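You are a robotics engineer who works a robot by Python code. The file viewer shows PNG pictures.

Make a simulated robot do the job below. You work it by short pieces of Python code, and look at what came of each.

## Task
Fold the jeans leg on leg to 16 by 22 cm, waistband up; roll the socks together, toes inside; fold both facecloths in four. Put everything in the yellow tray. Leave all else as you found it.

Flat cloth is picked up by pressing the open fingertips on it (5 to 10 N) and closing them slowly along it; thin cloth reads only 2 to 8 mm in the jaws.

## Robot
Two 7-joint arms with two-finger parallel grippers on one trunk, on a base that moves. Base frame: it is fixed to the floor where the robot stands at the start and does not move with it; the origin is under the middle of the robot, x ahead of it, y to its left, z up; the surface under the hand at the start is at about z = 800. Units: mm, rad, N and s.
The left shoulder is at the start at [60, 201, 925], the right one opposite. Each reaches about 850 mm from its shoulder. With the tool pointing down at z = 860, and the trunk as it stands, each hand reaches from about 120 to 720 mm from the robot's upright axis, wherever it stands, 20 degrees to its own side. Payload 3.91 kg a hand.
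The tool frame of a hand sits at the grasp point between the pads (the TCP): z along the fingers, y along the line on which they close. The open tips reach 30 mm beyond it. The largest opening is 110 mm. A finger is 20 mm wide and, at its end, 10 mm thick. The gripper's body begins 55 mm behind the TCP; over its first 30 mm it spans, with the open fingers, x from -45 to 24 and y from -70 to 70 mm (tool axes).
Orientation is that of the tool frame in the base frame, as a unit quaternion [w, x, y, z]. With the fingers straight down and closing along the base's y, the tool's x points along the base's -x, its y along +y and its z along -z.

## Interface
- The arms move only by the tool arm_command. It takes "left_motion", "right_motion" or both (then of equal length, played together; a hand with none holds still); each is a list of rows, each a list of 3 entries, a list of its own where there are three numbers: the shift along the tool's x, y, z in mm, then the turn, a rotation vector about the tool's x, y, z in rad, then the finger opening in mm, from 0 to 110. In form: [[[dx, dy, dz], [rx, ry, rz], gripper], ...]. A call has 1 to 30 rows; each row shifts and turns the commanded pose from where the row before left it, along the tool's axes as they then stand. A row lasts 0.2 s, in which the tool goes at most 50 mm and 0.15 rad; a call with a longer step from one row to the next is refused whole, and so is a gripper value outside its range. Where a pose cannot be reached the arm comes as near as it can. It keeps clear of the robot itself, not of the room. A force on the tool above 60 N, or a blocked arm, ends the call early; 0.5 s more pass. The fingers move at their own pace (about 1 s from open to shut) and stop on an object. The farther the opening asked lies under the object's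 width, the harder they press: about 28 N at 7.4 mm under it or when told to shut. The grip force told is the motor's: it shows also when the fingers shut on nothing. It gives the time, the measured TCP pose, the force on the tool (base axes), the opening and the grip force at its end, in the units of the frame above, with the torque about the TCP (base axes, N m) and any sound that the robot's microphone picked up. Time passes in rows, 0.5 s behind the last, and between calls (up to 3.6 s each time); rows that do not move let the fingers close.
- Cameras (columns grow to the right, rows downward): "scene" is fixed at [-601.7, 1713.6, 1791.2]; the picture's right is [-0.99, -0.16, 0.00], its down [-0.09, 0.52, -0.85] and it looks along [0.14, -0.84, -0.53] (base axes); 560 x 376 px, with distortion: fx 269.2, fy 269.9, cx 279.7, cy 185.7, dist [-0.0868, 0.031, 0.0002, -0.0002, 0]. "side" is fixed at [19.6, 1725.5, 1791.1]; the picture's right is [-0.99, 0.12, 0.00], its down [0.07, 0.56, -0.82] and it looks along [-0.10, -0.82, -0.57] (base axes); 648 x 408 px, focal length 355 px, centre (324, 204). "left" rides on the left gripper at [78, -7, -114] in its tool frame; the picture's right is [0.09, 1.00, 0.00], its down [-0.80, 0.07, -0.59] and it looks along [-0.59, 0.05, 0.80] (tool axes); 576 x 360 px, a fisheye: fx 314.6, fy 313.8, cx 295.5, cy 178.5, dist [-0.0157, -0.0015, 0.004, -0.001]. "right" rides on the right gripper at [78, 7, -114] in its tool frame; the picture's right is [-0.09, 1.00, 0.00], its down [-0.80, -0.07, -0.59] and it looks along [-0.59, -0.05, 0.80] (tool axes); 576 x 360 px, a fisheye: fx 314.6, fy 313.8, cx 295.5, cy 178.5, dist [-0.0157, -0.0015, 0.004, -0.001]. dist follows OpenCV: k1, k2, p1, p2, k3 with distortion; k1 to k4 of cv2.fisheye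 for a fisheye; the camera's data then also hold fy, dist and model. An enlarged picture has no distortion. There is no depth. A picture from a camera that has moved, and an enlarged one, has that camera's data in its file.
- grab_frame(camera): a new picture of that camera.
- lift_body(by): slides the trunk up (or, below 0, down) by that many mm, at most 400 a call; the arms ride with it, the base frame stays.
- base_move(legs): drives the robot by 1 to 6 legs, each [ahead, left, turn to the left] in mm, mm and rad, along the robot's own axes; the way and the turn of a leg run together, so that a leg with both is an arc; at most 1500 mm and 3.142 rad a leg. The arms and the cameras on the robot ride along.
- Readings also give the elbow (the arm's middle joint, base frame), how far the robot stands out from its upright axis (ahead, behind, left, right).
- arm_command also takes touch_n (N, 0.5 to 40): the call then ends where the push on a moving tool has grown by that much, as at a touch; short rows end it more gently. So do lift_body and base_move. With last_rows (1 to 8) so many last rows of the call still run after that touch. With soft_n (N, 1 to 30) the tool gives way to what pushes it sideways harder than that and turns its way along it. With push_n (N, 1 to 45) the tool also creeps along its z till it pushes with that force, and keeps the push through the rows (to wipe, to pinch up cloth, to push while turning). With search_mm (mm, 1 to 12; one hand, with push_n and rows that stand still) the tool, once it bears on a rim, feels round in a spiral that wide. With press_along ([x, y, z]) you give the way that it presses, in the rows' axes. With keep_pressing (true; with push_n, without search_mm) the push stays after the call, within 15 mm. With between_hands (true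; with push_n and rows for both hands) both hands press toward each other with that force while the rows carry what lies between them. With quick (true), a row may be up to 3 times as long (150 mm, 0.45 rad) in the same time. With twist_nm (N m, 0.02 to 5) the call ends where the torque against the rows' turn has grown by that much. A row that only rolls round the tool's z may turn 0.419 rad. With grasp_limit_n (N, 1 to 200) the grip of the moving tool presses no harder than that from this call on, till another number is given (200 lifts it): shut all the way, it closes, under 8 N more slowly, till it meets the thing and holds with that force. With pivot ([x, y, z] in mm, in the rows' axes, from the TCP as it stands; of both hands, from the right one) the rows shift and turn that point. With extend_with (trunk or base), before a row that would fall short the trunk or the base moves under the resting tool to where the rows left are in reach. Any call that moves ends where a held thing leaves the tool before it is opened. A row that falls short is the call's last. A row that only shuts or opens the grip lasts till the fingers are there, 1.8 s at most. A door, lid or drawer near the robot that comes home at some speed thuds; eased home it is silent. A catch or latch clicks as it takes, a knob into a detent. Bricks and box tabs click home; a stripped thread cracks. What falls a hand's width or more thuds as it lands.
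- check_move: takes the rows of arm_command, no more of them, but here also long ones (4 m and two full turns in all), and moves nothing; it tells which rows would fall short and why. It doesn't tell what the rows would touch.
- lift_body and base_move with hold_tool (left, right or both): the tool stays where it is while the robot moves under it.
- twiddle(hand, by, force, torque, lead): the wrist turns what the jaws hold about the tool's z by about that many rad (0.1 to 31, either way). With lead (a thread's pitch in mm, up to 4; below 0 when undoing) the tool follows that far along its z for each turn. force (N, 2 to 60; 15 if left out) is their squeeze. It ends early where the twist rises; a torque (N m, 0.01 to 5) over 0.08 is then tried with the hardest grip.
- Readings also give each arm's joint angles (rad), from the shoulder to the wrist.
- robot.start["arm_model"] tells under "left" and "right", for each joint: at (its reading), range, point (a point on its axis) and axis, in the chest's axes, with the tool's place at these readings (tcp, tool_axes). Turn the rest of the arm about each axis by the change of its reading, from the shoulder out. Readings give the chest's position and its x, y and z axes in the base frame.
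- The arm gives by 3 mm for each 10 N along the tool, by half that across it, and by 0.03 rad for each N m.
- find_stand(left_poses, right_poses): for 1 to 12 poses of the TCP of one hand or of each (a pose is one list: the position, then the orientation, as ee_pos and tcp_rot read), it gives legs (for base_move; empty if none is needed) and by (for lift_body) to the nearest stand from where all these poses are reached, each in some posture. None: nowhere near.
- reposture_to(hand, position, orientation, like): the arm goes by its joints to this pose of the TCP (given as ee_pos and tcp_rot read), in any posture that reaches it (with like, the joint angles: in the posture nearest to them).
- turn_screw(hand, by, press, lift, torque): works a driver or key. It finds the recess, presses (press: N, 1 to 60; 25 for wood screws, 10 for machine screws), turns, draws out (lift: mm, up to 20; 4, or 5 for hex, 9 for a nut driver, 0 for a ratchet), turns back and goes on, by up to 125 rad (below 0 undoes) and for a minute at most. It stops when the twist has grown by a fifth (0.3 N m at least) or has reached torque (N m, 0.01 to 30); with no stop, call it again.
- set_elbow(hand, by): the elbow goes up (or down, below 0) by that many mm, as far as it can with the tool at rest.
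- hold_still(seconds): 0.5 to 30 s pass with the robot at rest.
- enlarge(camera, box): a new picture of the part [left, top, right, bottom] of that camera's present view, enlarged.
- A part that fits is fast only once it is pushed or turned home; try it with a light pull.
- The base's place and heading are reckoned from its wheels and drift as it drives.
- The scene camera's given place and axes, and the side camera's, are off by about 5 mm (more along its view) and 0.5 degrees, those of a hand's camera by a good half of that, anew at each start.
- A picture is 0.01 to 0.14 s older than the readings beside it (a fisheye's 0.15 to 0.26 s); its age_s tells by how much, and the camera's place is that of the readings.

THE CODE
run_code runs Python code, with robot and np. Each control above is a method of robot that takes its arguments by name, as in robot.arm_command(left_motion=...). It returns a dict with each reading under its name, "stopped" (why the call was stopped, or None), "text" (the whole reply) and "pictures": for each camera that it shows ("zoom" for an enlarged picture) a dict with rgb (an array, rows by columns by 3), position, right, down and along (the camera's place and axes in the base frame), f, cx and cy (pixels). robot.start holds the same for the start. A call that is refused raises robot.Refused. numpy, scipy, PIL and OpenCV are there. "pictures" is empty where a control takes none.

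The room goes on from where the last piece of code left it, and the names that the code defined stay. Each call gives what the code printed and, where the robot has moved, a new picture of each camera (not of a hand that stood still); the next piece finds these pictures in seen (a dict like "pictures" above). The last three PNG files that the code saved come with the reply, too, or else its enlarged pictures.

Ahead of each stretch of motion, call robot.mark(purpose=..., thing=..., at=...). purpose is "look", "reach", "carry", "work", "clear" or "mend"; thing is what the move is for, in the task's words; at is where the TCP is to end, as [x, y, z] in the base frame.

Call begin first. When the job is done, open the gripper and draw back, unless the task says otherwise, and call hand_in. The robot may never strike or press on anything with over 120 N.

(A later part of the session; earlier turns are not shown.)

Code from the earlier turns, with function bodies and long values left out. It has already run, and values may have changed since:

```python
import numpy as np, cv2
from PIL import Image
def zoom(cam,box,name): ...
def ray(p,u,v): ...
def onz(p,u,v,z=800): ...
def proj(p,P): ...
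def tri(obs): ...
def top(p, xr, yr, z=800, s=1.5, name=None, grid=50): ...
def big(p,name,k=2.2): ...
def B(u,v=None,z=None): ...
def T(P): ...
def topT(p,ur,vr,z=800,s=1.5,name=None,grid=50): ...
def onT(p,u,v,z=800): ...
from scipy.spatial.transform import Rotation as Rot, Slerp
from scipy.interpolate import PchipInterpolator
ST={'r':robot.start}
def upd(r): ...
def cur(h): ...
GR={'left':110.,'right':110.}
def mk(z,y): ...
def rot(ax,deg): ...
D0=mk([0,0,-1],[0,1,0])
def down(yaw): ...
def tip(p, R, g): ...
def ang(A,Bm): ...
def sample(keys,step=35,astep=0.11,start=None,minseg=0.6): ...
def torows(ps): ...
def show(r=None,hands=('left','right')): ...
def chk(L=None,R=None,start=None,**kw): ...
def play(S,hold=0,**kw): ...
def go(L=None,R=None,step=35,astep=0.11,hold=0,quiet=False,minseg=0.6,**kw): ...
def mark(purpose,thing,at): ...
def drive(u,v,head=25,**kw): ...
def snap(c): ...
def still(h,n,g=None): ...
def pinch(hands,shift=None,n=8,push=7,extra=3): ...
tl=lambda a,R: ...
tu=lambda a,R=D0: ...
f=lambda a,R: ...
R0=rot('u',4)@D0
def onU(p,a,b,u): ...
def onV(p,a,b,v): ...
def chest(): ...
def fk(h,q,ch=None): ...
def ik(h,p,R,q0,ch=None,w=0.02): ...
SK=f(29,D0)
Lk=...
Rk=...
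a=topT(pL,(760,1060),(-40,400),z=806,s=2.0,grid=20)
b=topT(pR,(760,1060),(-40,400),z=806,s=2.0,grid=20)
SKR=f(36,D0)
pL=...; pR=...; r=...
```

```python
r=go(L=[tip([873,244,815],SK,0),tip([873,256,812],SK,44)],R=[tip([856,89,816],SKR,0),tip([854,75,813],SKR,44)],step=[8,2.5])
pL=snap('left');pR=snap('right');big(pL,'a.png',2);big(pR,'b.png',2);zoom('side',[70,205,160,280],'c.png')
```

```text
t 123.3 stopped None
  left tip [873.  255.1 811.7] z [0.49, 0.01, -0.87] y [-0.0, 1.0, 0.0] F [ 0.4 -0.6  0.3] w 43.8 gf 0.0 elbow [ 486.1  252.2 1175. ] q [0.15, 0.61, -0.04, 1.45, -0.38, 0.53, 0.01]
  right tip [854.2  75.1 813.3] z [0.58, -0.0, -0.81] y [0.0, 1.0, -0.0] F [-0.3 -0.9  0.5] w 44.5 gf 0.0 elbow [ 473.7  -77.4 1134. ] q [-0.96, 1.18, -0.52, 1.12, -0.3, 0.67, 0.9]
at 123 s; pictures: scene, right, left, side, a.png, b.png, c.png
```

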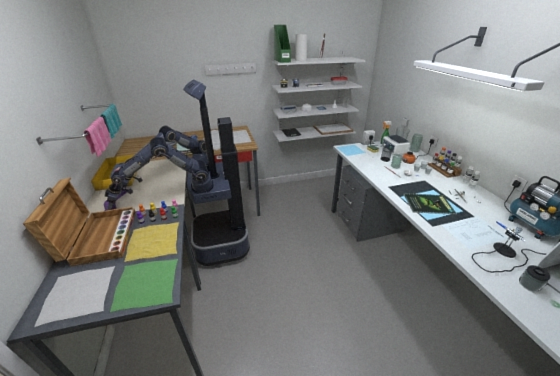

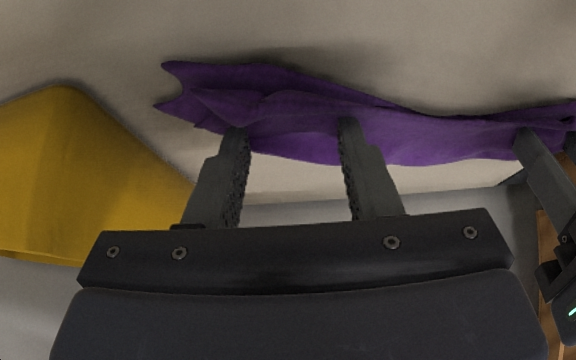

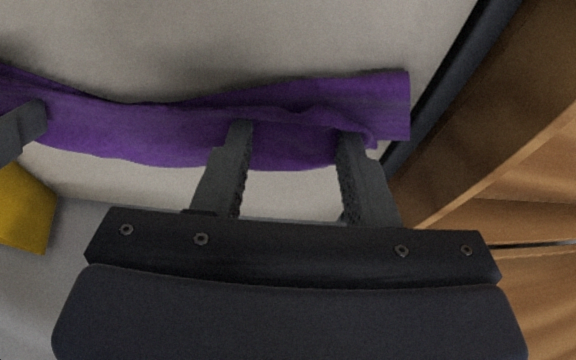

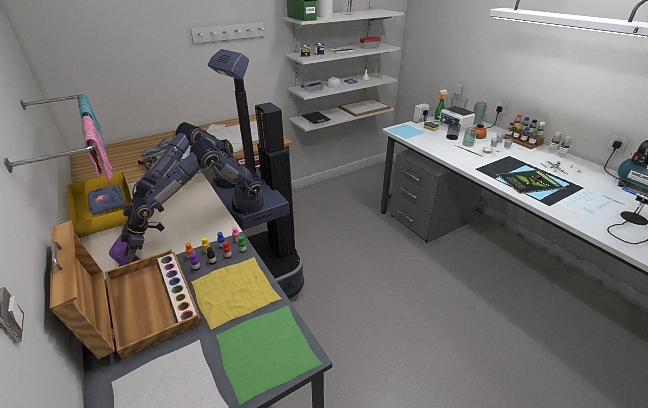

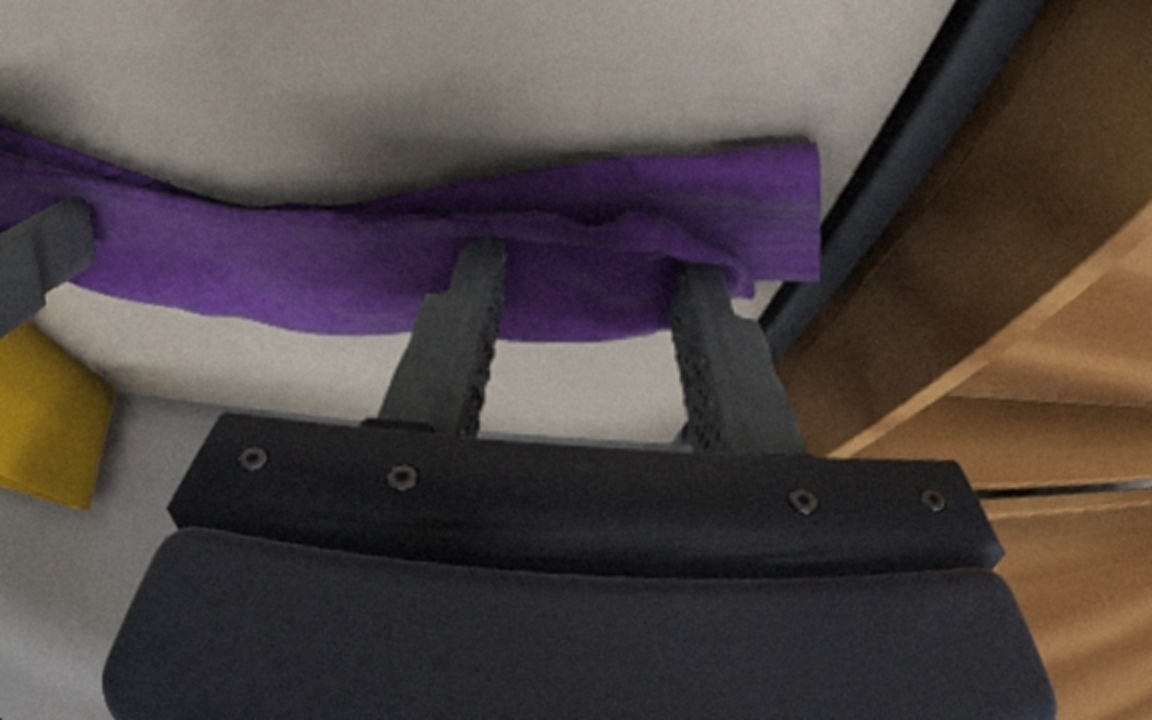

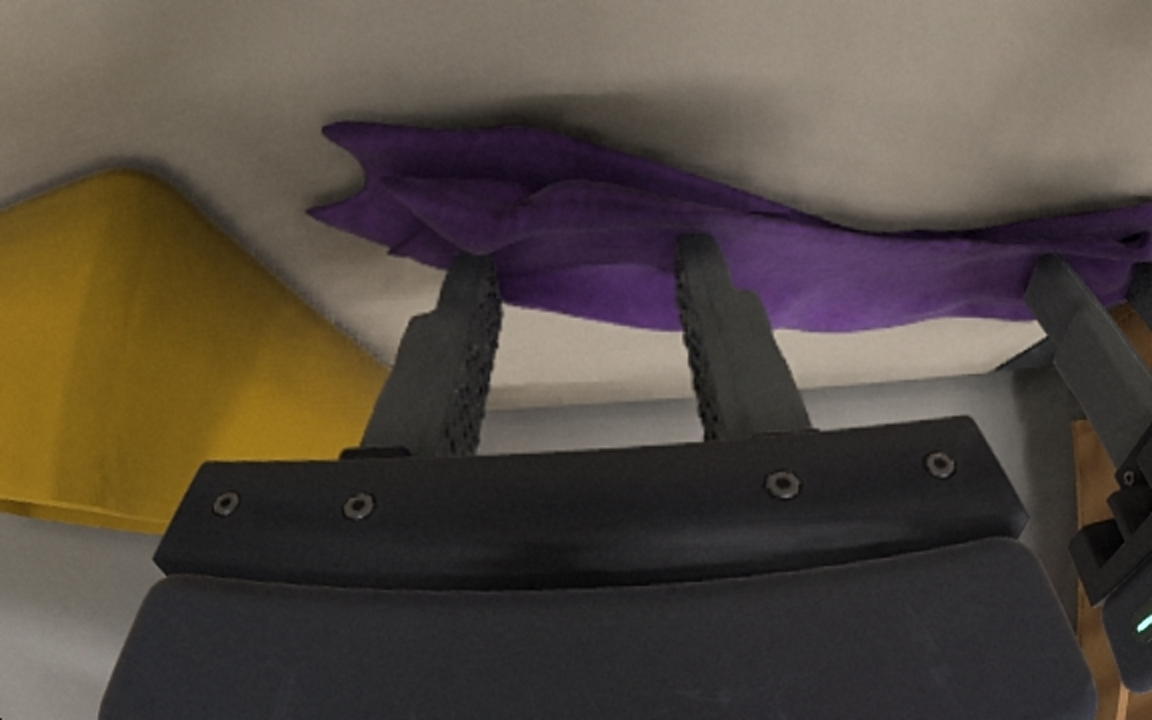

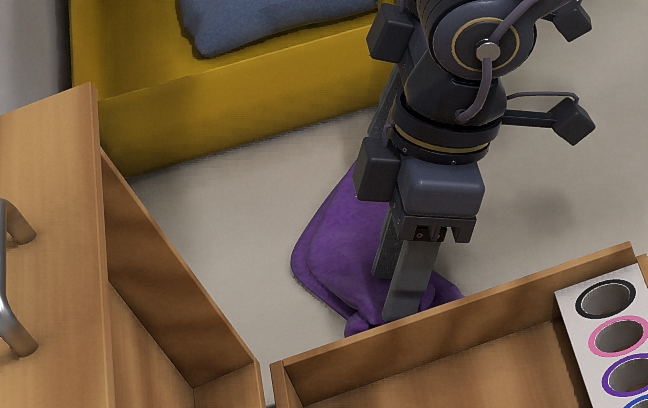

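```python
mark('reach','socks',[850,280,835])
CK=rot('z',18)@f(14,D0)
r=go(L=[tip([868,259,840],f(26,D0),46),tip([848,272,872],CK,50)],R=[tip([846,72,850],f(34,D0),44),tip([800,50,915],f(28,D0),44)],step=[12,24])
pL=snap('left');pR=snap('right');big(pL,'a.png',2);zoom('side',[70,205,160,280],'b.png')
a=topT(pL,(760,980),(-20,360),z=810,s=2.6,grid=20);b=topT(pR,(760,980),(-20,360),z=810,s=2.6,grid=20)
Image.fromarray(np.clip(np.vstack([a,b])*1.5,0,255).astype(np.uint8)).save('c.png')
```

```text
t 125.2 stopped None
  left tip [848.  272.1 871.8] z [0.23, 0.07, -0.97] y [-0.31, 0.95, -0.0] F [ 0.  -0.4  0. ] w 49.8 gf 0.1 elbow [ 491.6  230.9 1180. ] q [0.04, 0.62, -0.13, 1.17, -0.34, 1.09, 0.26]
  right tip [799.2  50.3 914.2] z [0.47, 0.0, -0.88] y [-0.0, 1.0, 0.0] F [-0.1 -1.2  0.6] w 44.5 gf 0.1 elbow [ 440.7 -131.6 1195. ] q [-1.0, 0.92, -0.46, 1.17, -0.26, 0.95, 0.78]
at 125 s; pictures: scene, right, left, side, a.png, b.png, c.png
```

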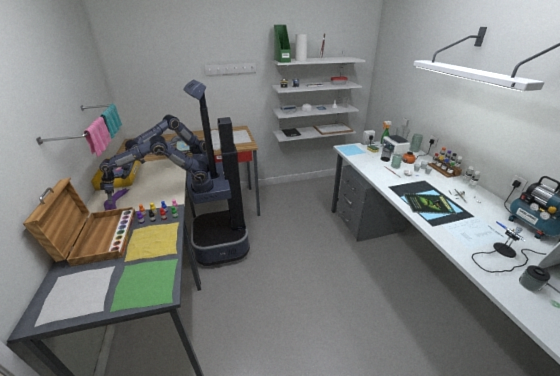

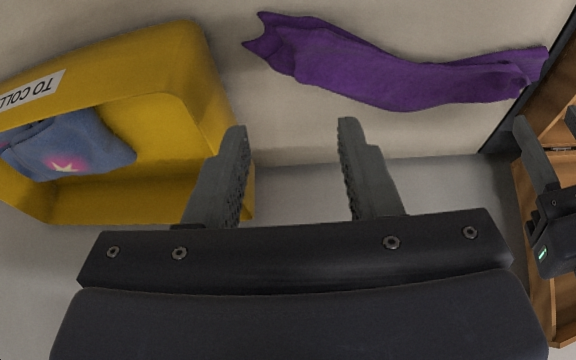

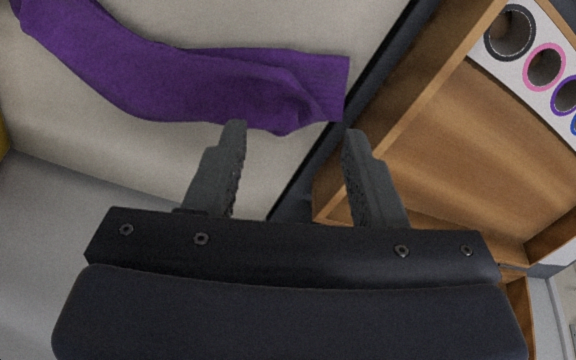

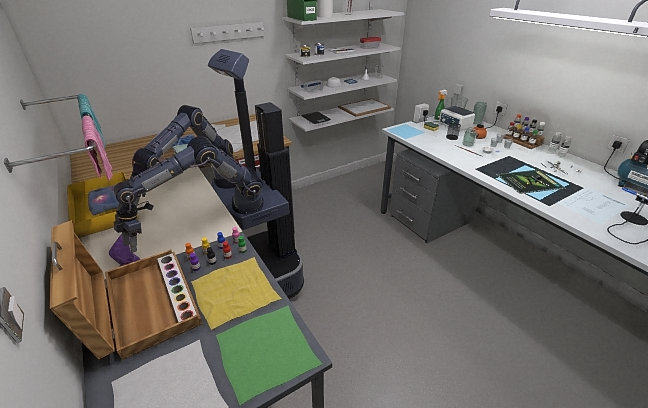

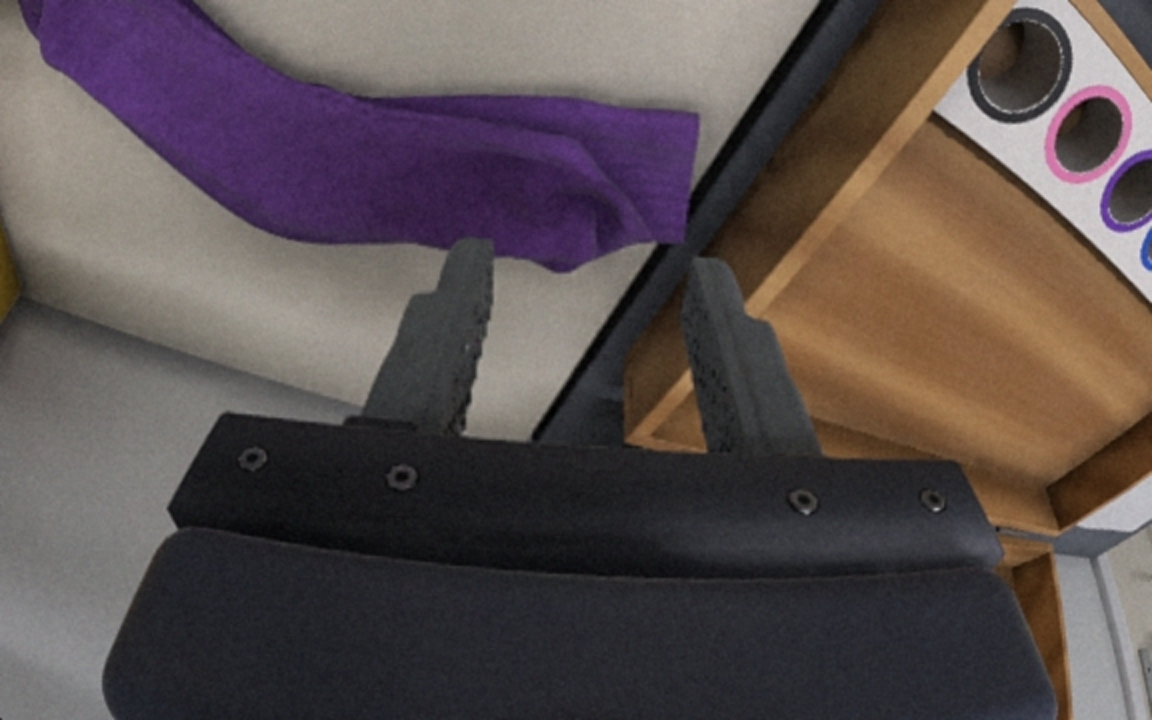

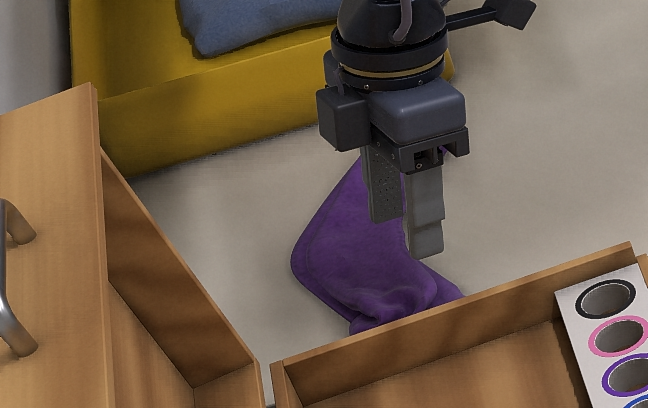

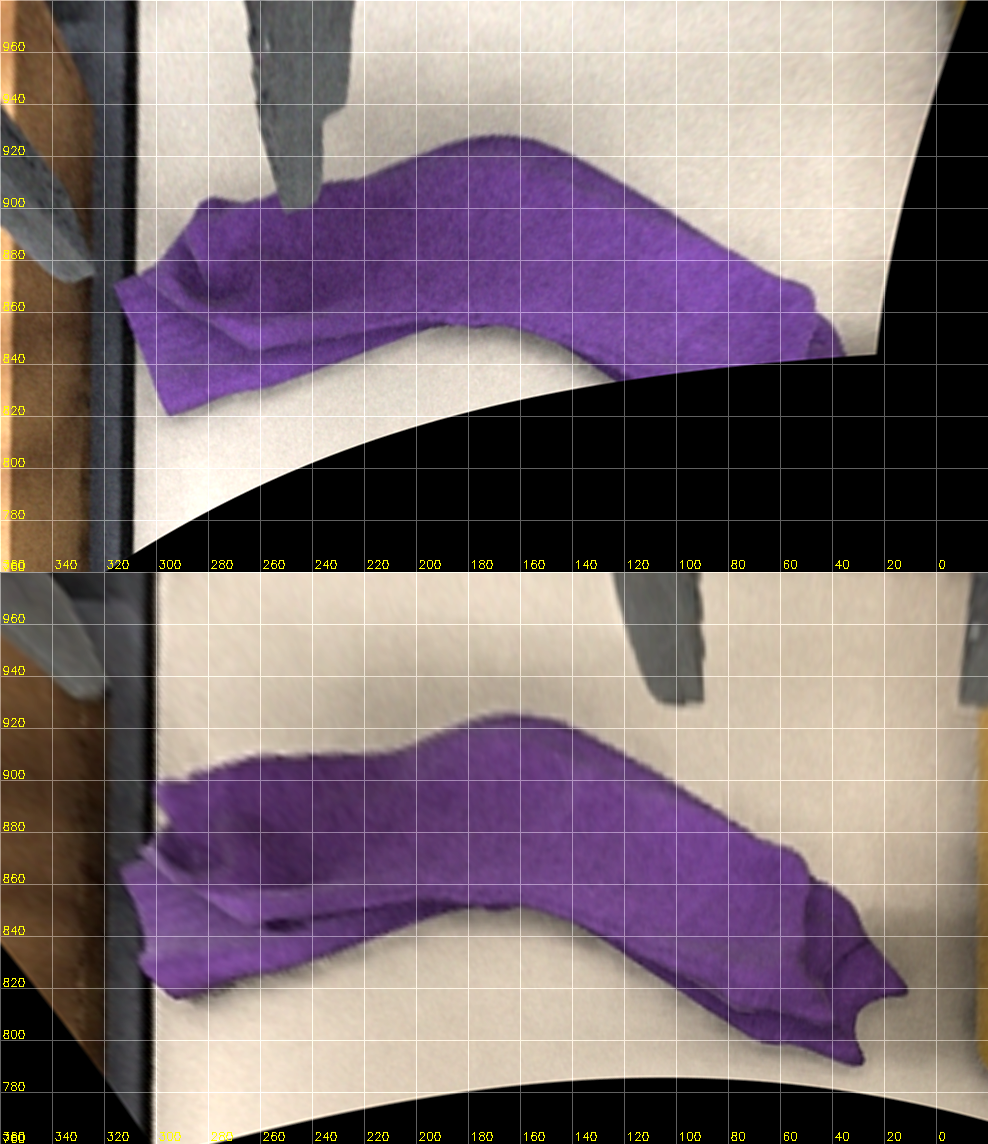

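```python
r=go(L=[tip([864,277,812],CK,50)],step=18)
r=upd(robot.arm_command(left_motion=still('left',7),push_n=8));show(r,['left']);print(T(r['left_torque']).round(2).tolist())
pL=snap('left');big(pL,'a.png',2)
r=pinch(['left'],{'left':np.array([0.31,-0.95,0])*16},extra=3,push=8)
pL=snap('left');big(pL,'b.png',2)
```

```text
t 126.5 stopped None
  left tip [864.4 277.6 811.5] z [0.23, 0.07, -0.97] y [-0.31, 0.95, -0.0] F [ 0.  -0.7  0.3] w 49.8 gf 0.2 elbow [ 518.4  233.8 1156. ] q [0.08, 0.72, -0.14, 1.18, -0.34, 0.95, 0.26]
t 128.0 stopped None
  left tip [866.8 277.4 805.7] z [0.24, 0.07, -0.97] y [-0.3, 0.95, -0.01] F [-1.4  0.   7.9] w 49.7 gf 0.2 elbow [ 521.   234.8 1153. ] q [0.09, 0.74, -0.14, 1.17, -0.34, 0.94, 0.26]
[-0.14, 0.0, -0.03]
t 130.6 stopped None
  left tip [872.4 263.7 806. ] z [0.24, 0.08, -0.97] y [-0.31, 0.95, 0.0] F [-0.7  1.5  8.3] w 7.6 gf 7.1 elbow [ 527.1  226.5 1151. ] q [0.06, 0.76, -0.14, 1.16, -0.34, 0.95, 0.29]
at 131 s; pictures: scene, left, side, a.png, b.png
```

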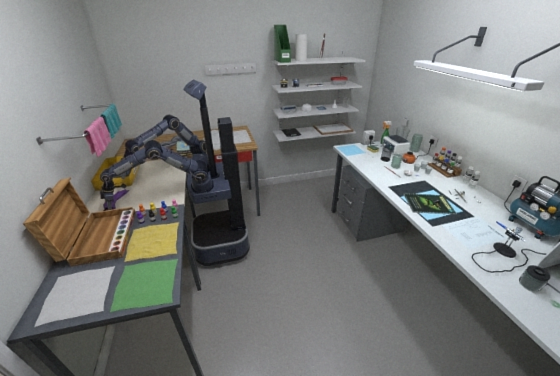

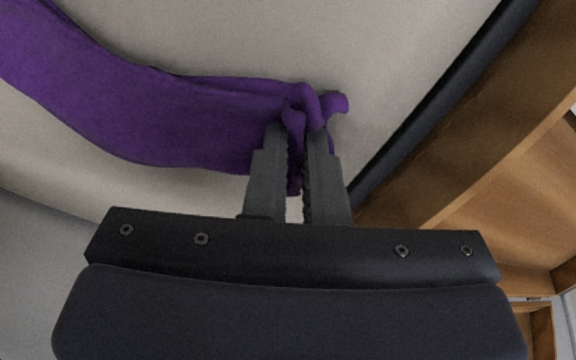

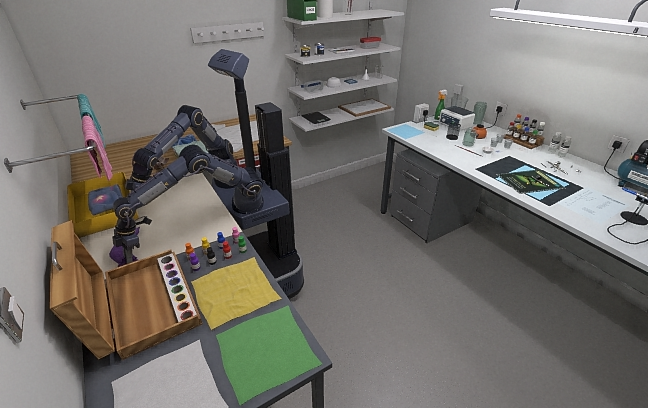

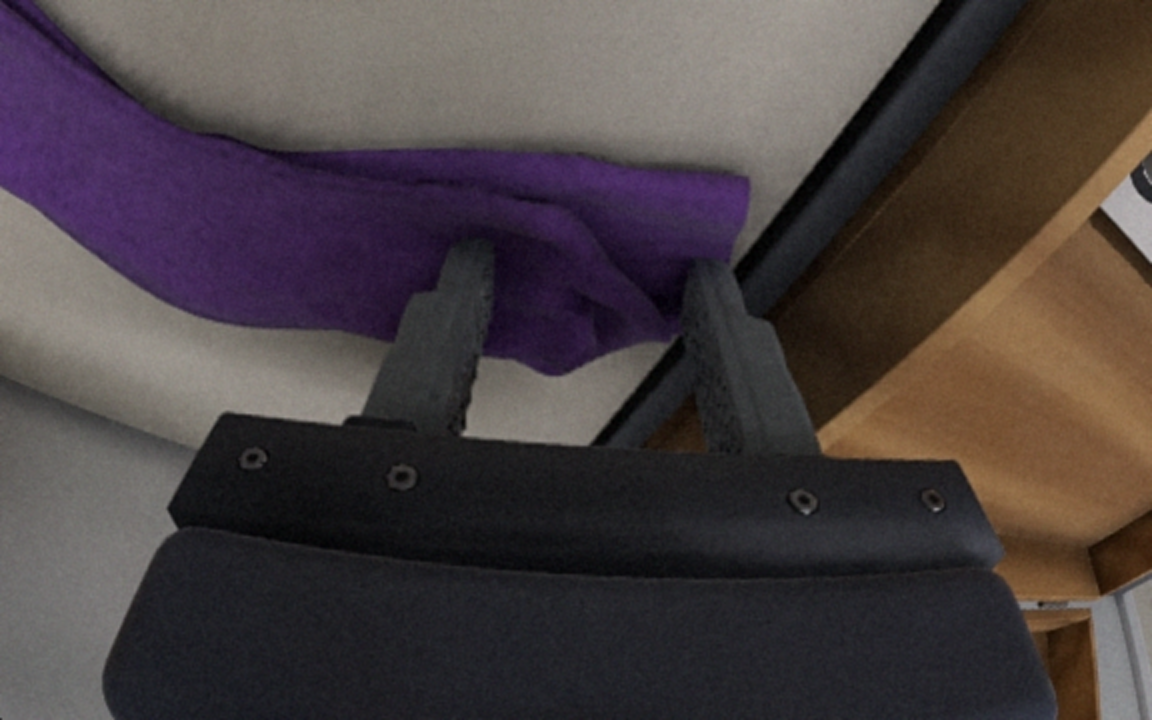

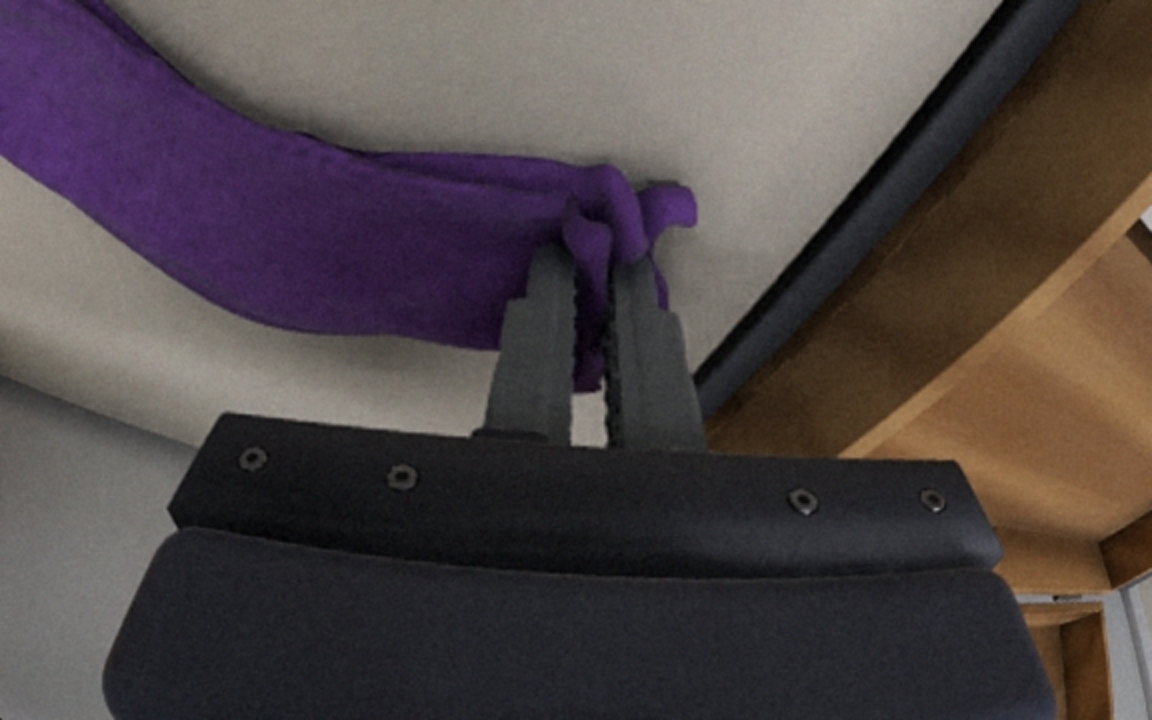

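```python
QW=[0,0.9,0.9,1.8]
PW,RW0,pts=fk('right',QW+[0,0,0]);AX=RW0[:,2];print(PW,AX.round(3).tolist(),chest()[0])
for ph in np.arange(-5.8,5.9,0.2):
    _,b,_=fk('right',QW+[ph/2,0,ph/2])
    if abs(b[2,1])<0.11: print(round(ph,2),'x',b[:,0].round(2).tolist(),'y',b[:,1].round(2).tolist())
_,b,_=fk('right',QW+[0.1,0,0.1]);print(Rot.from_matrix(RW0.T@b).as_rotvec().round(3).tolist())
AH=np.array([AX[0],AX[1],0]);AH/=np.linalg.norm(AH);EN=np.cross(AH,[0,0,1]);EU=np.cross(EN,AX);print(EN,EU.round(2).tolist())
yaw=np.degrees(np.arctan2(AH[1],AH[0]));print(yaw)
HL=lambda t: rot(AH,-t)@down(yaw)
print(HL(35).round(2).T.tolist())
Lk=[tip([845,255,855],rot('z',22)@f(16,D0),0),tip([760,250,930],rot(AH,-15)@down(45),0),tip([695,255,1060],rot(AH,-28)@down(70),0),tip([685,260,1180],HL(38),0)]
Rk=[tip([750,0,935],f(25,D0),50),tip([690,-60,960],f(20,D0),60),tip([660,-90,970],f(20,D0),60),tip([650,-100,975],f(20,D0),60)]
chk(L=Lk,R=Rk)
```

```text
[662.6 134.3 958. ] [0.199, 0.927, -0.317] [236.5 -70.4 924.3]
-4.2 x [-0.01, 0.32, 0.95] y [0.98, -0.19, 0.07]
-1.0 x [-0.05, -0.31, -0.95] y [-0.98, 0.21, -0.02]
2.2 x [0.11, 0.3, 0.95] y [0.97, -0.22, -0.04]
5.2 x [0.03, -0.33, -0.94] y [-0.98, 0.18, -0.09]
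5.4 x [-0.16, -0.29, -0.94] y [-0.97, 0.24, 0.09]
[0.0, 0.0, 0.2]
[ 1.  -0.2  0. ] [0.07, 0.31, 0.95]
77.86311430670666
[[-0.21, -0.98, -0.0], [-0.8, 0.17, -0.57], [0.56, -0.12, -0.82]]
14 rows: every row is in reach
at 131 s; pictures: scene, side
```

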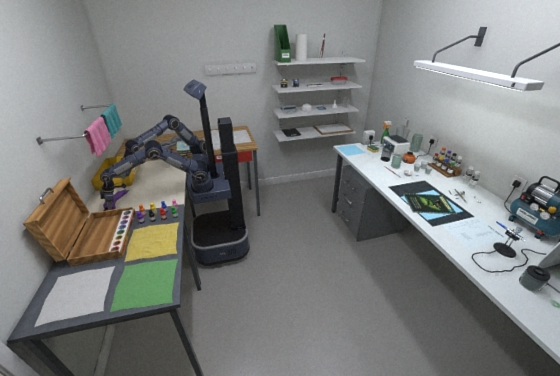

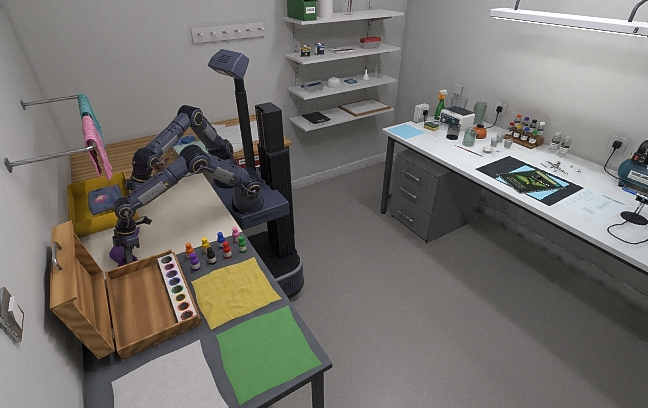

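```python
PH0=-4.13
qT=np.array(QW+[-1.75,0,PH0+1.75]);q0=np.array(ST['r']['right_joint angles'])
_,_,lp=fk('left',ST['r']['left_joint angles'])
def segd(p,a,b):
    t=np.clip((p-a)@(b-a)/((b-a)@(b-a)),0,1);return np.linalg.norm(p-a-t*(b-a))
for s in np.linspace(0,1,9):
    a,b,pts=fk('right',q0+(qT-q0)*s);cam=a+b@[78,7,-114]
    print(round(s,2),'tip',a+30*b[:,2],'cam',cam,'wrist',pts[5],'elbow',pts[3],'to left',round(min(segd(x,lp[3],lp[5]) for x in (a,cam,pts[5]))))
```

```text
0.0 tip [797.4  49.5 915.1] cam [ 660.3   55.9 1004.8] wrist [ 685.7   48.5 1121.9] elbow [ 441.1 -131.2 1194.3] to left 189
0.12 tip [809.4  43.  876.7] cam [676.9   6.8 966.1] wrist [ 694.3   35.7 1081.4] elbow [ 467.7 -150.5 1188. ] to left 201
0.25 tip [813.   47.6 846.7] cam [703.5 -29.6 941.1] wrist [ 694.9   23.6 1048.5] elbow [ 491.5 -172.7 1180.5] to left 216
0.38 tip [808.4  62.4 827.7] cam [735.6 -44.3 928.7] wrist [ 689.5   12.2 1024.1] elbow [ 512.1 -197.5 1172.2] to left 232
0.5 tip [795.7  85.  822.2] cam [763.2 -34.3 929.8] wrist [ 679.8    1.1 1008.6] elbow [ 529.4 -224.5 1163.1] to left 248
0.62 tip [775.2 111.5 832.3] cam [774.1  -5.5 947.1] wrist [ 667.3  -10.4 1001.8] elbow [ 542.9 -253.2 1153.3] to left 240
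0.75 tip [747.1 136.6 858.5] cam [759.3  28.5 981. ] wrist [ 653.1  -23.2 1002.8] elbow [ 552.5 -283.2 1143.1] to left 218
0.88 tip [711.5 155.1 898.7] cam [ 716.5   51.4 1025.6] wrist [ 637.9  -38.2 1010.4] elbow [ 558.1 -314.  1132.5] to left 191
1.0 tip [668.7 162.1 948.7] cam [ 651.6   51.3 1068.3] wrist [ 621.8  -55.8 1023. ] elbow [ 559.6 -345.2 1121.8] to left 165
at 131 s; pictures: none, as the robot has not moved
```

```python
RWf=lambda ph: RW0@Rot.from_rotvec([0,0,ph]).as_matrix()
R1=RWf(-1.2);sl=Slerp([0,1],Rot.from_matrix([cur('right')[1],R1]))
Lk=[tip([845,262,858],rot('z',22)@f(16,D0),0),tip([765,270,935],rot(AH,-15)@down(45),0),tip([705,275,1060],rot(AH,-28)@down(68),0),tip([695,275,1185],HL(38),0)]
Rk=[(np.array([755,35,950.]),sl(0.15).as_matrix(),50),(np.array([700,35,962.]),sl(0.42).as_matrix(),60),(np.array([665,70,966.]),sl(0.75).as_matrix(),70),(PW,R1,70)]
r=chk(L=Lk,R=Rk,step=30)
if 'every row' in r['text']:
    mark('carry','socks',[680,275,1208])
    r=go(L=Lk,R=Rk,step=30)
    zoom('side',[70,100,220,260],'a.png');zoom('scene',[90,105,200,215],'b.png')
```

```text
16 rows: every row is in reach
t 134.9 stopped None
  left tip [ 695.8  274.3 1180.1] z [0.6, -0.13, -0.79] y [-0.77, 0.17, -0.61] F [ 0.6 -0.2 -0.2] w 7.0 gf 5.7 elbow [ 273.3  247.7 1241. ] q [-0.1, -0.06, -0.13, 1.18, -0.14, 1.38, 1.19]
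  right tip [669.1 162.  947.3] z [0.2, 0.93, -0.32] y [-0.97, 0.14, -0.2] F [-0.  -1.  -0.1] w 68.5 gf 0.1 elbow [ 558.4 -345.3 1124. ] q [-0.0, 0.89, 0.9, 1.8, -1.08, 0.0, -0.12]
at 135 s; pictures: scene, right, left, side, a.png, b.png
```

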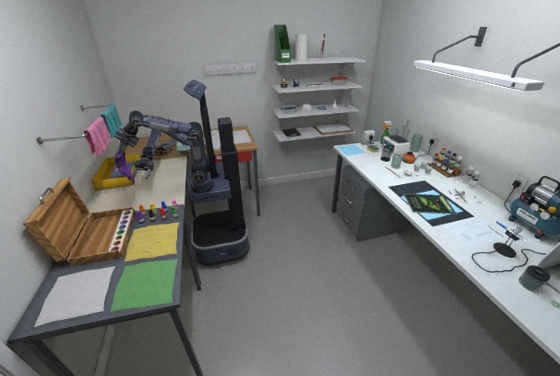

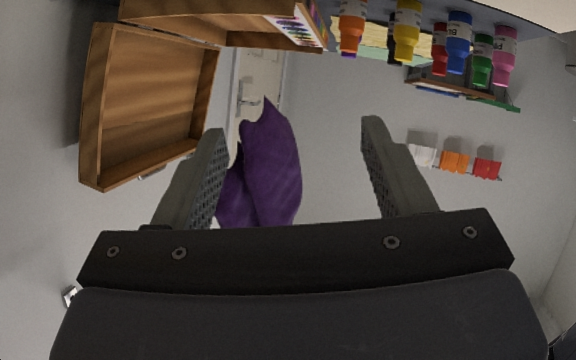

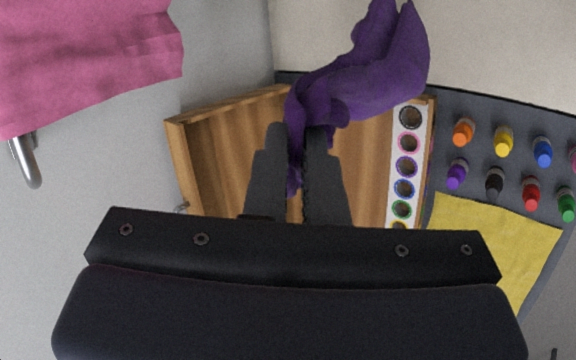

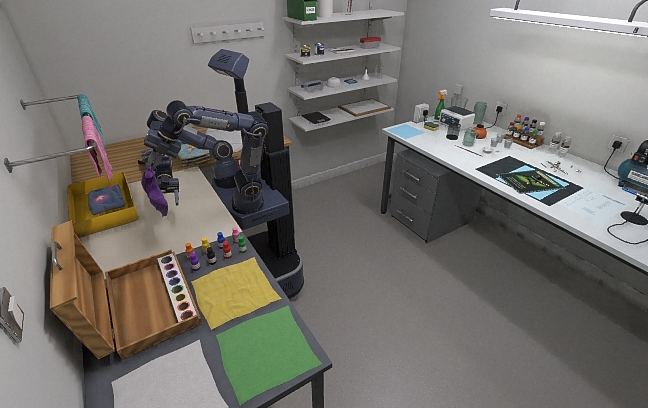

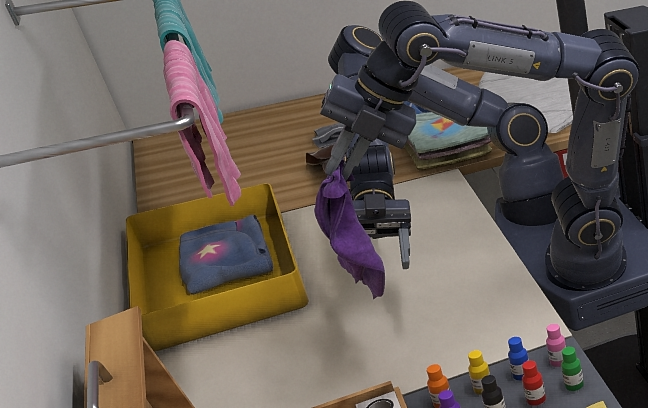

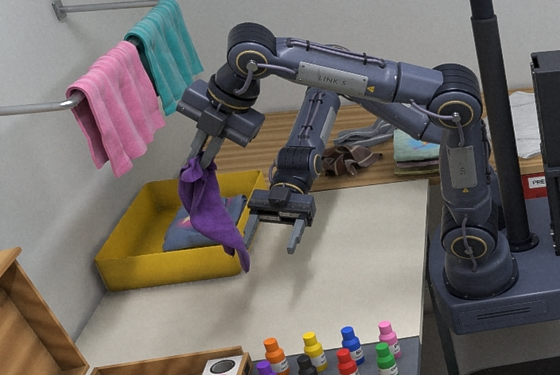

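```python
def bright(p,name,g=0.7):
    Image.fromarray((255*(p['rgb']/255.)**g).astype(np.uint8)).save(name)
z1=zoom('side',[125,158,195,222],'a.png');bright(z1,'a.png')
z2=zoom('scene',[105,145,150,190],'b.png');bright(z2,'b.png')
z3=zoom('right',[195,80,335,235],'z.png');z4=zoom('left',[270,0,450,200],'z.png');z5=zoom('left',[0,0,190,150],'z.png')
im=np.hstack([cv2.resize(z['rgb'],(520,520)) for z in(z3,z4,z5)]);Image.fromarray((255*(im/255.)**.7).astype(np.uint8)).save('c.png')
print(z3['rgb'].shape)
```

```text
(576, 576, 3)
at 136 s; pictures: b.png, z.png, c.png
```

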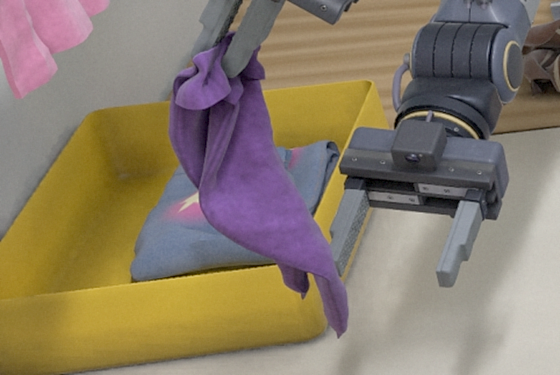

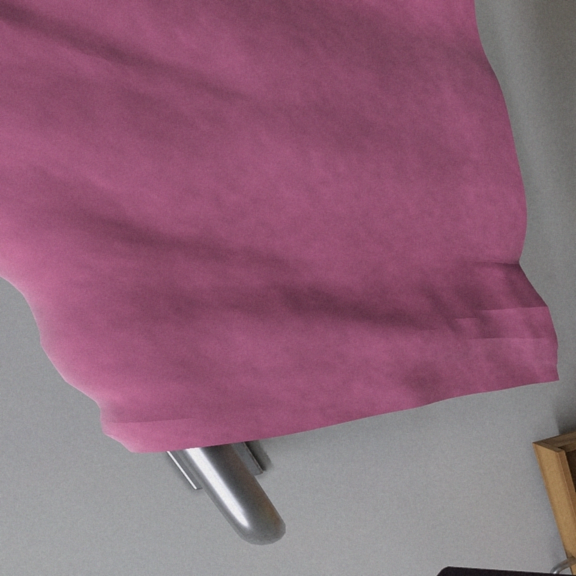

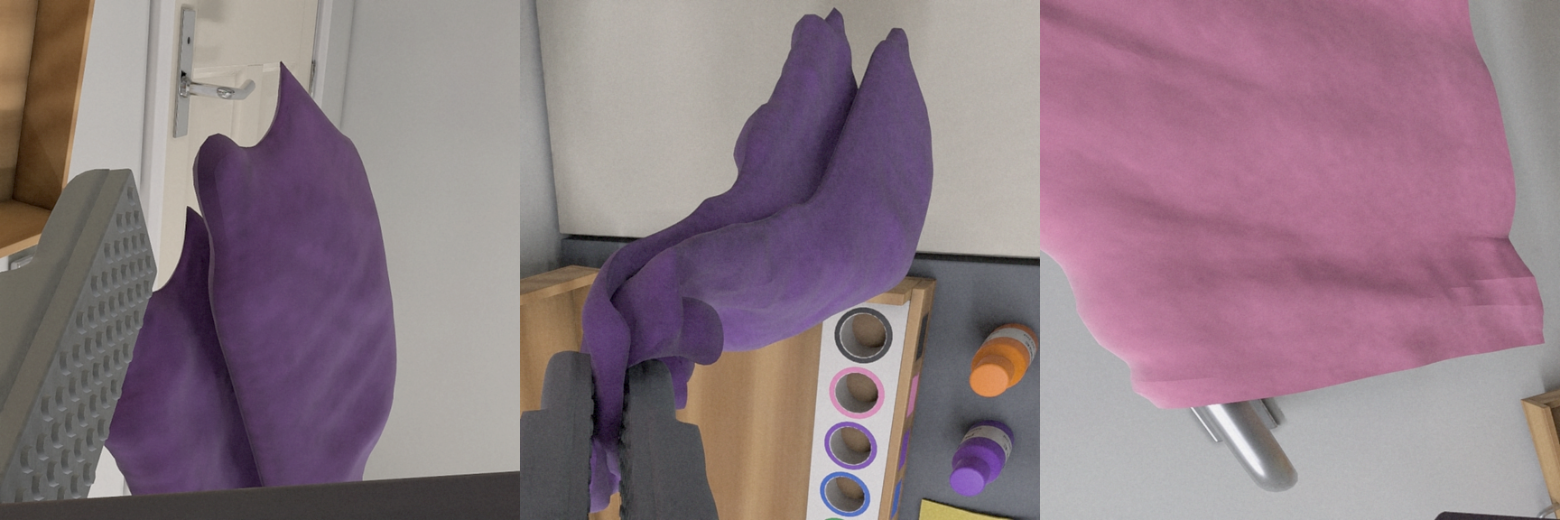

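```python
bright(z1,'a.png');bright(z3,'b.png');bright(z4,'c.png')
k=576/520
print('tip A',tri([(z3,282*k,62*k),(z2,339,336)]))
print('tip A L1',tri([(z3,282*k,62*k),(z4,(897-520)*k,28*k)]),'L2',tri([(z3,282*k,62*k),(z4,(835-520)*k,8*k)]))
print('tip B',tri([(z3,190*k,207*k),(z2,304,298)]),tri([(z3,190*k,207*k),(z4,(835-520)*k,8*k)]))
print(T(z3['position']),T(z4['position']))
```

```text
tip A (array([541. , 472. , 924.5]), [6.84831894684349, 6.848318946843509])
tip A L1 (array([553.4, 474.5, 932.1]), [8.428541985860909, 8.42854198586082]) L2 (array([567.1, 473.4, 937.9]), [22.894116928887698, 22.894116928887822])
tip B (array([559.4, 469. , 954.5]), [4.958794575355545, 4.958794575355637]) (array([570.5, 474.9, 963.6]), [10.050119908291466, 10.050119908291222])
[645.    2.9 920.6] [ 598.1  214.8 1296.6]
at 136 s; pictures: a.png, b.png, c.png
```

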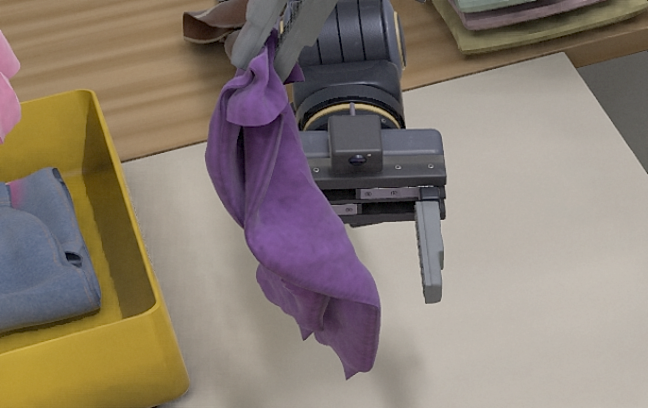

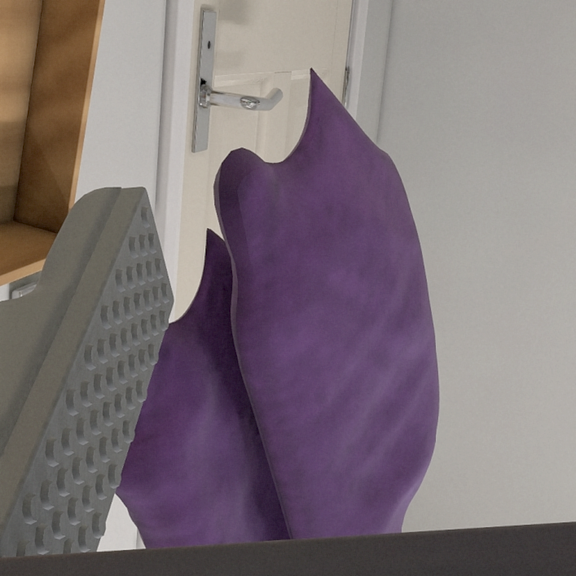

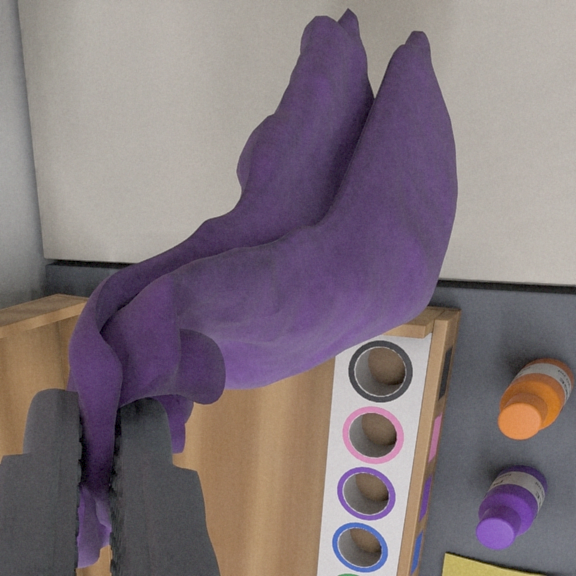

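```python
def T3(*obs):
    X,e=tri(obs);return T(X).round(0).tolist(),np.round(e,1).tolist()
print('A tip',T3((z3,313,68),(z1,347,379),(z2,339,336)))
print('A lobe',T3((z3,236,150),(z4,417,33)),T3((z3,236,150),(z1,372,368)))
print('A shoulder',T3((z3,388,157),(z1,372,368),(z2,347,328)),T3((z3,388,157),(z1,378,295),(z2,345,290)))
print('B tip',T3((z3,208,229),(z1,303,340),(z2,304,298)),T3((z3,208,229),(z4,349,10)),T3((z3,208,229),(z4,320,17)))
for nm,a in [('A lobe',(417,33)),('A mid out',(457,190)),('A heel side',(435,300)),('A inner',(325,222)),('B tip',(349,10)),('B lobe',(320,17)),('B bump',(240,160))]:
    print(nm,[onT(z4,*a,z).round(0).tolist() for z in(940,980,1020)])
for nm,a in [('A tip',(313,68)),('A lobe',(222,170)),('A sh',(388,157)),('A right',(438,400)),('A left',(235,330)),('B tip',(208,229)),('B left',(120,490))]:
    print(nm,[onV(z3,*a,v).round(0).tolist() for v in(190,220,250,280)])
```

```text
A tip ([690.0, 209.0, 924.0], [9.5, 7.1, 6.7])
A lobe ([706.0, 195.0, 945.0], [0.2, 0.2]) ([693.0, 219.0, 938.0], [22.2, 22.2])
A shoulder ([676.0, 230.0, 940.0], [10.5, 7.7, 6.7]) ([669.0, 178.0, 946.0], [8.1, 15.0, 8.5])
B tip ([706.0, 196.0, 953.0], [8.3, 7.3, 4.4]) ([718.0, 190.0, 964.0], [9.8, 9.8]) ([724.0, 193.0, 967.0], [14.5, 14.5])
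A lobe [[708.0, 195.0, 940.0], [696.0, 197.0, 980.0], [684.0, 199.0, 1020.0]]
A mid out [[685.0, 253.0, 940.0], [675.0, 249.0, 980.0], [665.0, 244.0, 1020.0]]
A heel side [[687.0, 299.0, 940.0], [677.0, 289.0, 980.0], [667.0, 280.0, 1020.0]]
A inner [[741.0, 266.0, 940.0], [725.0, 260.0, 980.0], [709.0, 254.0, 1020.0]]
B tip [[737.0, 184.0, 940.0], [721.0, 187.0, 980.0], [706.0, 191.0, 1020.0]]
B lobe [[749.0, 184.0, 940.0], [732.0, 188.0, 980.0], [715.0, 191.0, 1020.0]]
B bump [[786.0, 238.0, 940.0], [765.0, 235.0, 980.0], [744.0, 233.0, 1020.0]]
A tip [[692.0, 190.0, 929.0], [700.0, 220.0, 930.0], [707.0, 250.0, 932.0], [715.0, 280.0, 933.0]]
A lobe [[707.0, 190.0, 948.0], [717.0, 220.0, 953.0], [727.0, 250.0, 957.0], [737.0, 280.0, 962.0]]
A sh [[678.0, 190.0, 942.0], [683.0, 220.0, 946.0], [688.0, 250.0, 949.0], [693.0, 280.0, 952.0]]
A right [[663.0, 190.0, 984.0], [666.0, 220.0, 994.0], [669.0, 250.0, 1004.0], [672.0, 280.0, 1014.0]]
A left [[702.0, 190.0, 977.0], [711.0, 220.0, 986.0], [721.0, 250.0, 995.0], [730.0, 280.0, 1004.0]]
B tip [[709.0, 190.0, 959.0], [719.0, 220.0, 966.0], [729.0, 250.0, 972.0], [739.0, 280.0, 978.0]]
B left [[723.0, 190.0, 1013.0], [735.0, 220.0, 1028.0], [748.0, 250.0, 1043.0], [760.0, 280.0, 1058.0]]
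at 136 s; pictures: none, as the robot has not moved
```

```python
def rolled(ph0,ph1,n,g): 
    gs=np.broadcast_to(g,(n,));return [[[0,0,0],[0,0,(ph1-ph0)/n],float(x)] for x in gs]
def lrows(keys,n):
    k=[cur('left')]+keys
    d=np.r_[0,np.cumsum([max(1e-3,np.linalg.norm(b[0]-a[0])/35,ang(a[1],b[1])/.11) for a,b in zip(k[:-1],k[1:])])];ts=np.linspace(0,d[-1],n+1);ts[-1]=d[-1]
    return torows(list(zip(PchipInterpolator(d,np.array([a[0] for a in k]))(ts),Slerp(d,Rot.from_matrix(np.array([a[1] for a in k])))(ts).as_matrix(),np.interp(ts,d,[a[2] for a in k]))))
HL2=lambda t,y: rot('z',y)@HL(t)
mark('reach','socks',list(PW))
r=upd(robot.arm_command(right_motion=rolled(-1.2,PH0,12,76),left_motion=lrows([tip([696,258,1158],HL2(38,-30),0)],12)));GR['right']=76.;show(r)
r=upd(robot.hold_still(seconds=1))
pR=snap('right');big(pR,'a.png',2);z2=zoom('scene',[105,140,160,195],'b.png');bright(z2,'b.png');z4=zoom('left',[230,0,450,200],'c.png');bright(z4,'c.png')
```

```text
t 139.3 stopped None
  left tip [ 695.6  258.3 1158. ] z [0.46, -0.41, -0.79] y [-0.59, 0.52, -0.62] F [ 0.2 -0.4 -0.3] w 7.0 gf 5.4 elbow [ 310.8  245.6 1241. ] q [-0.01, 0.05, -0.26, 1.08, 0.24, 1.57, 0.57]
  right tip [669.3 162.3 947.9] z [0.2, 0.93, -0.32] y [0.98, -0.21, 0.01] F [ 0.7 -1.4  0.2] w 76.6 gf 0.1 elbow [ 512.  -302.8 1181. ] q [-0.27, 0.73, 0.49, 1.8, -1.46, -0.27, -2.47]
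at 140 s; pictures: scene, right, left, side, a.png, b.png, c.png
```

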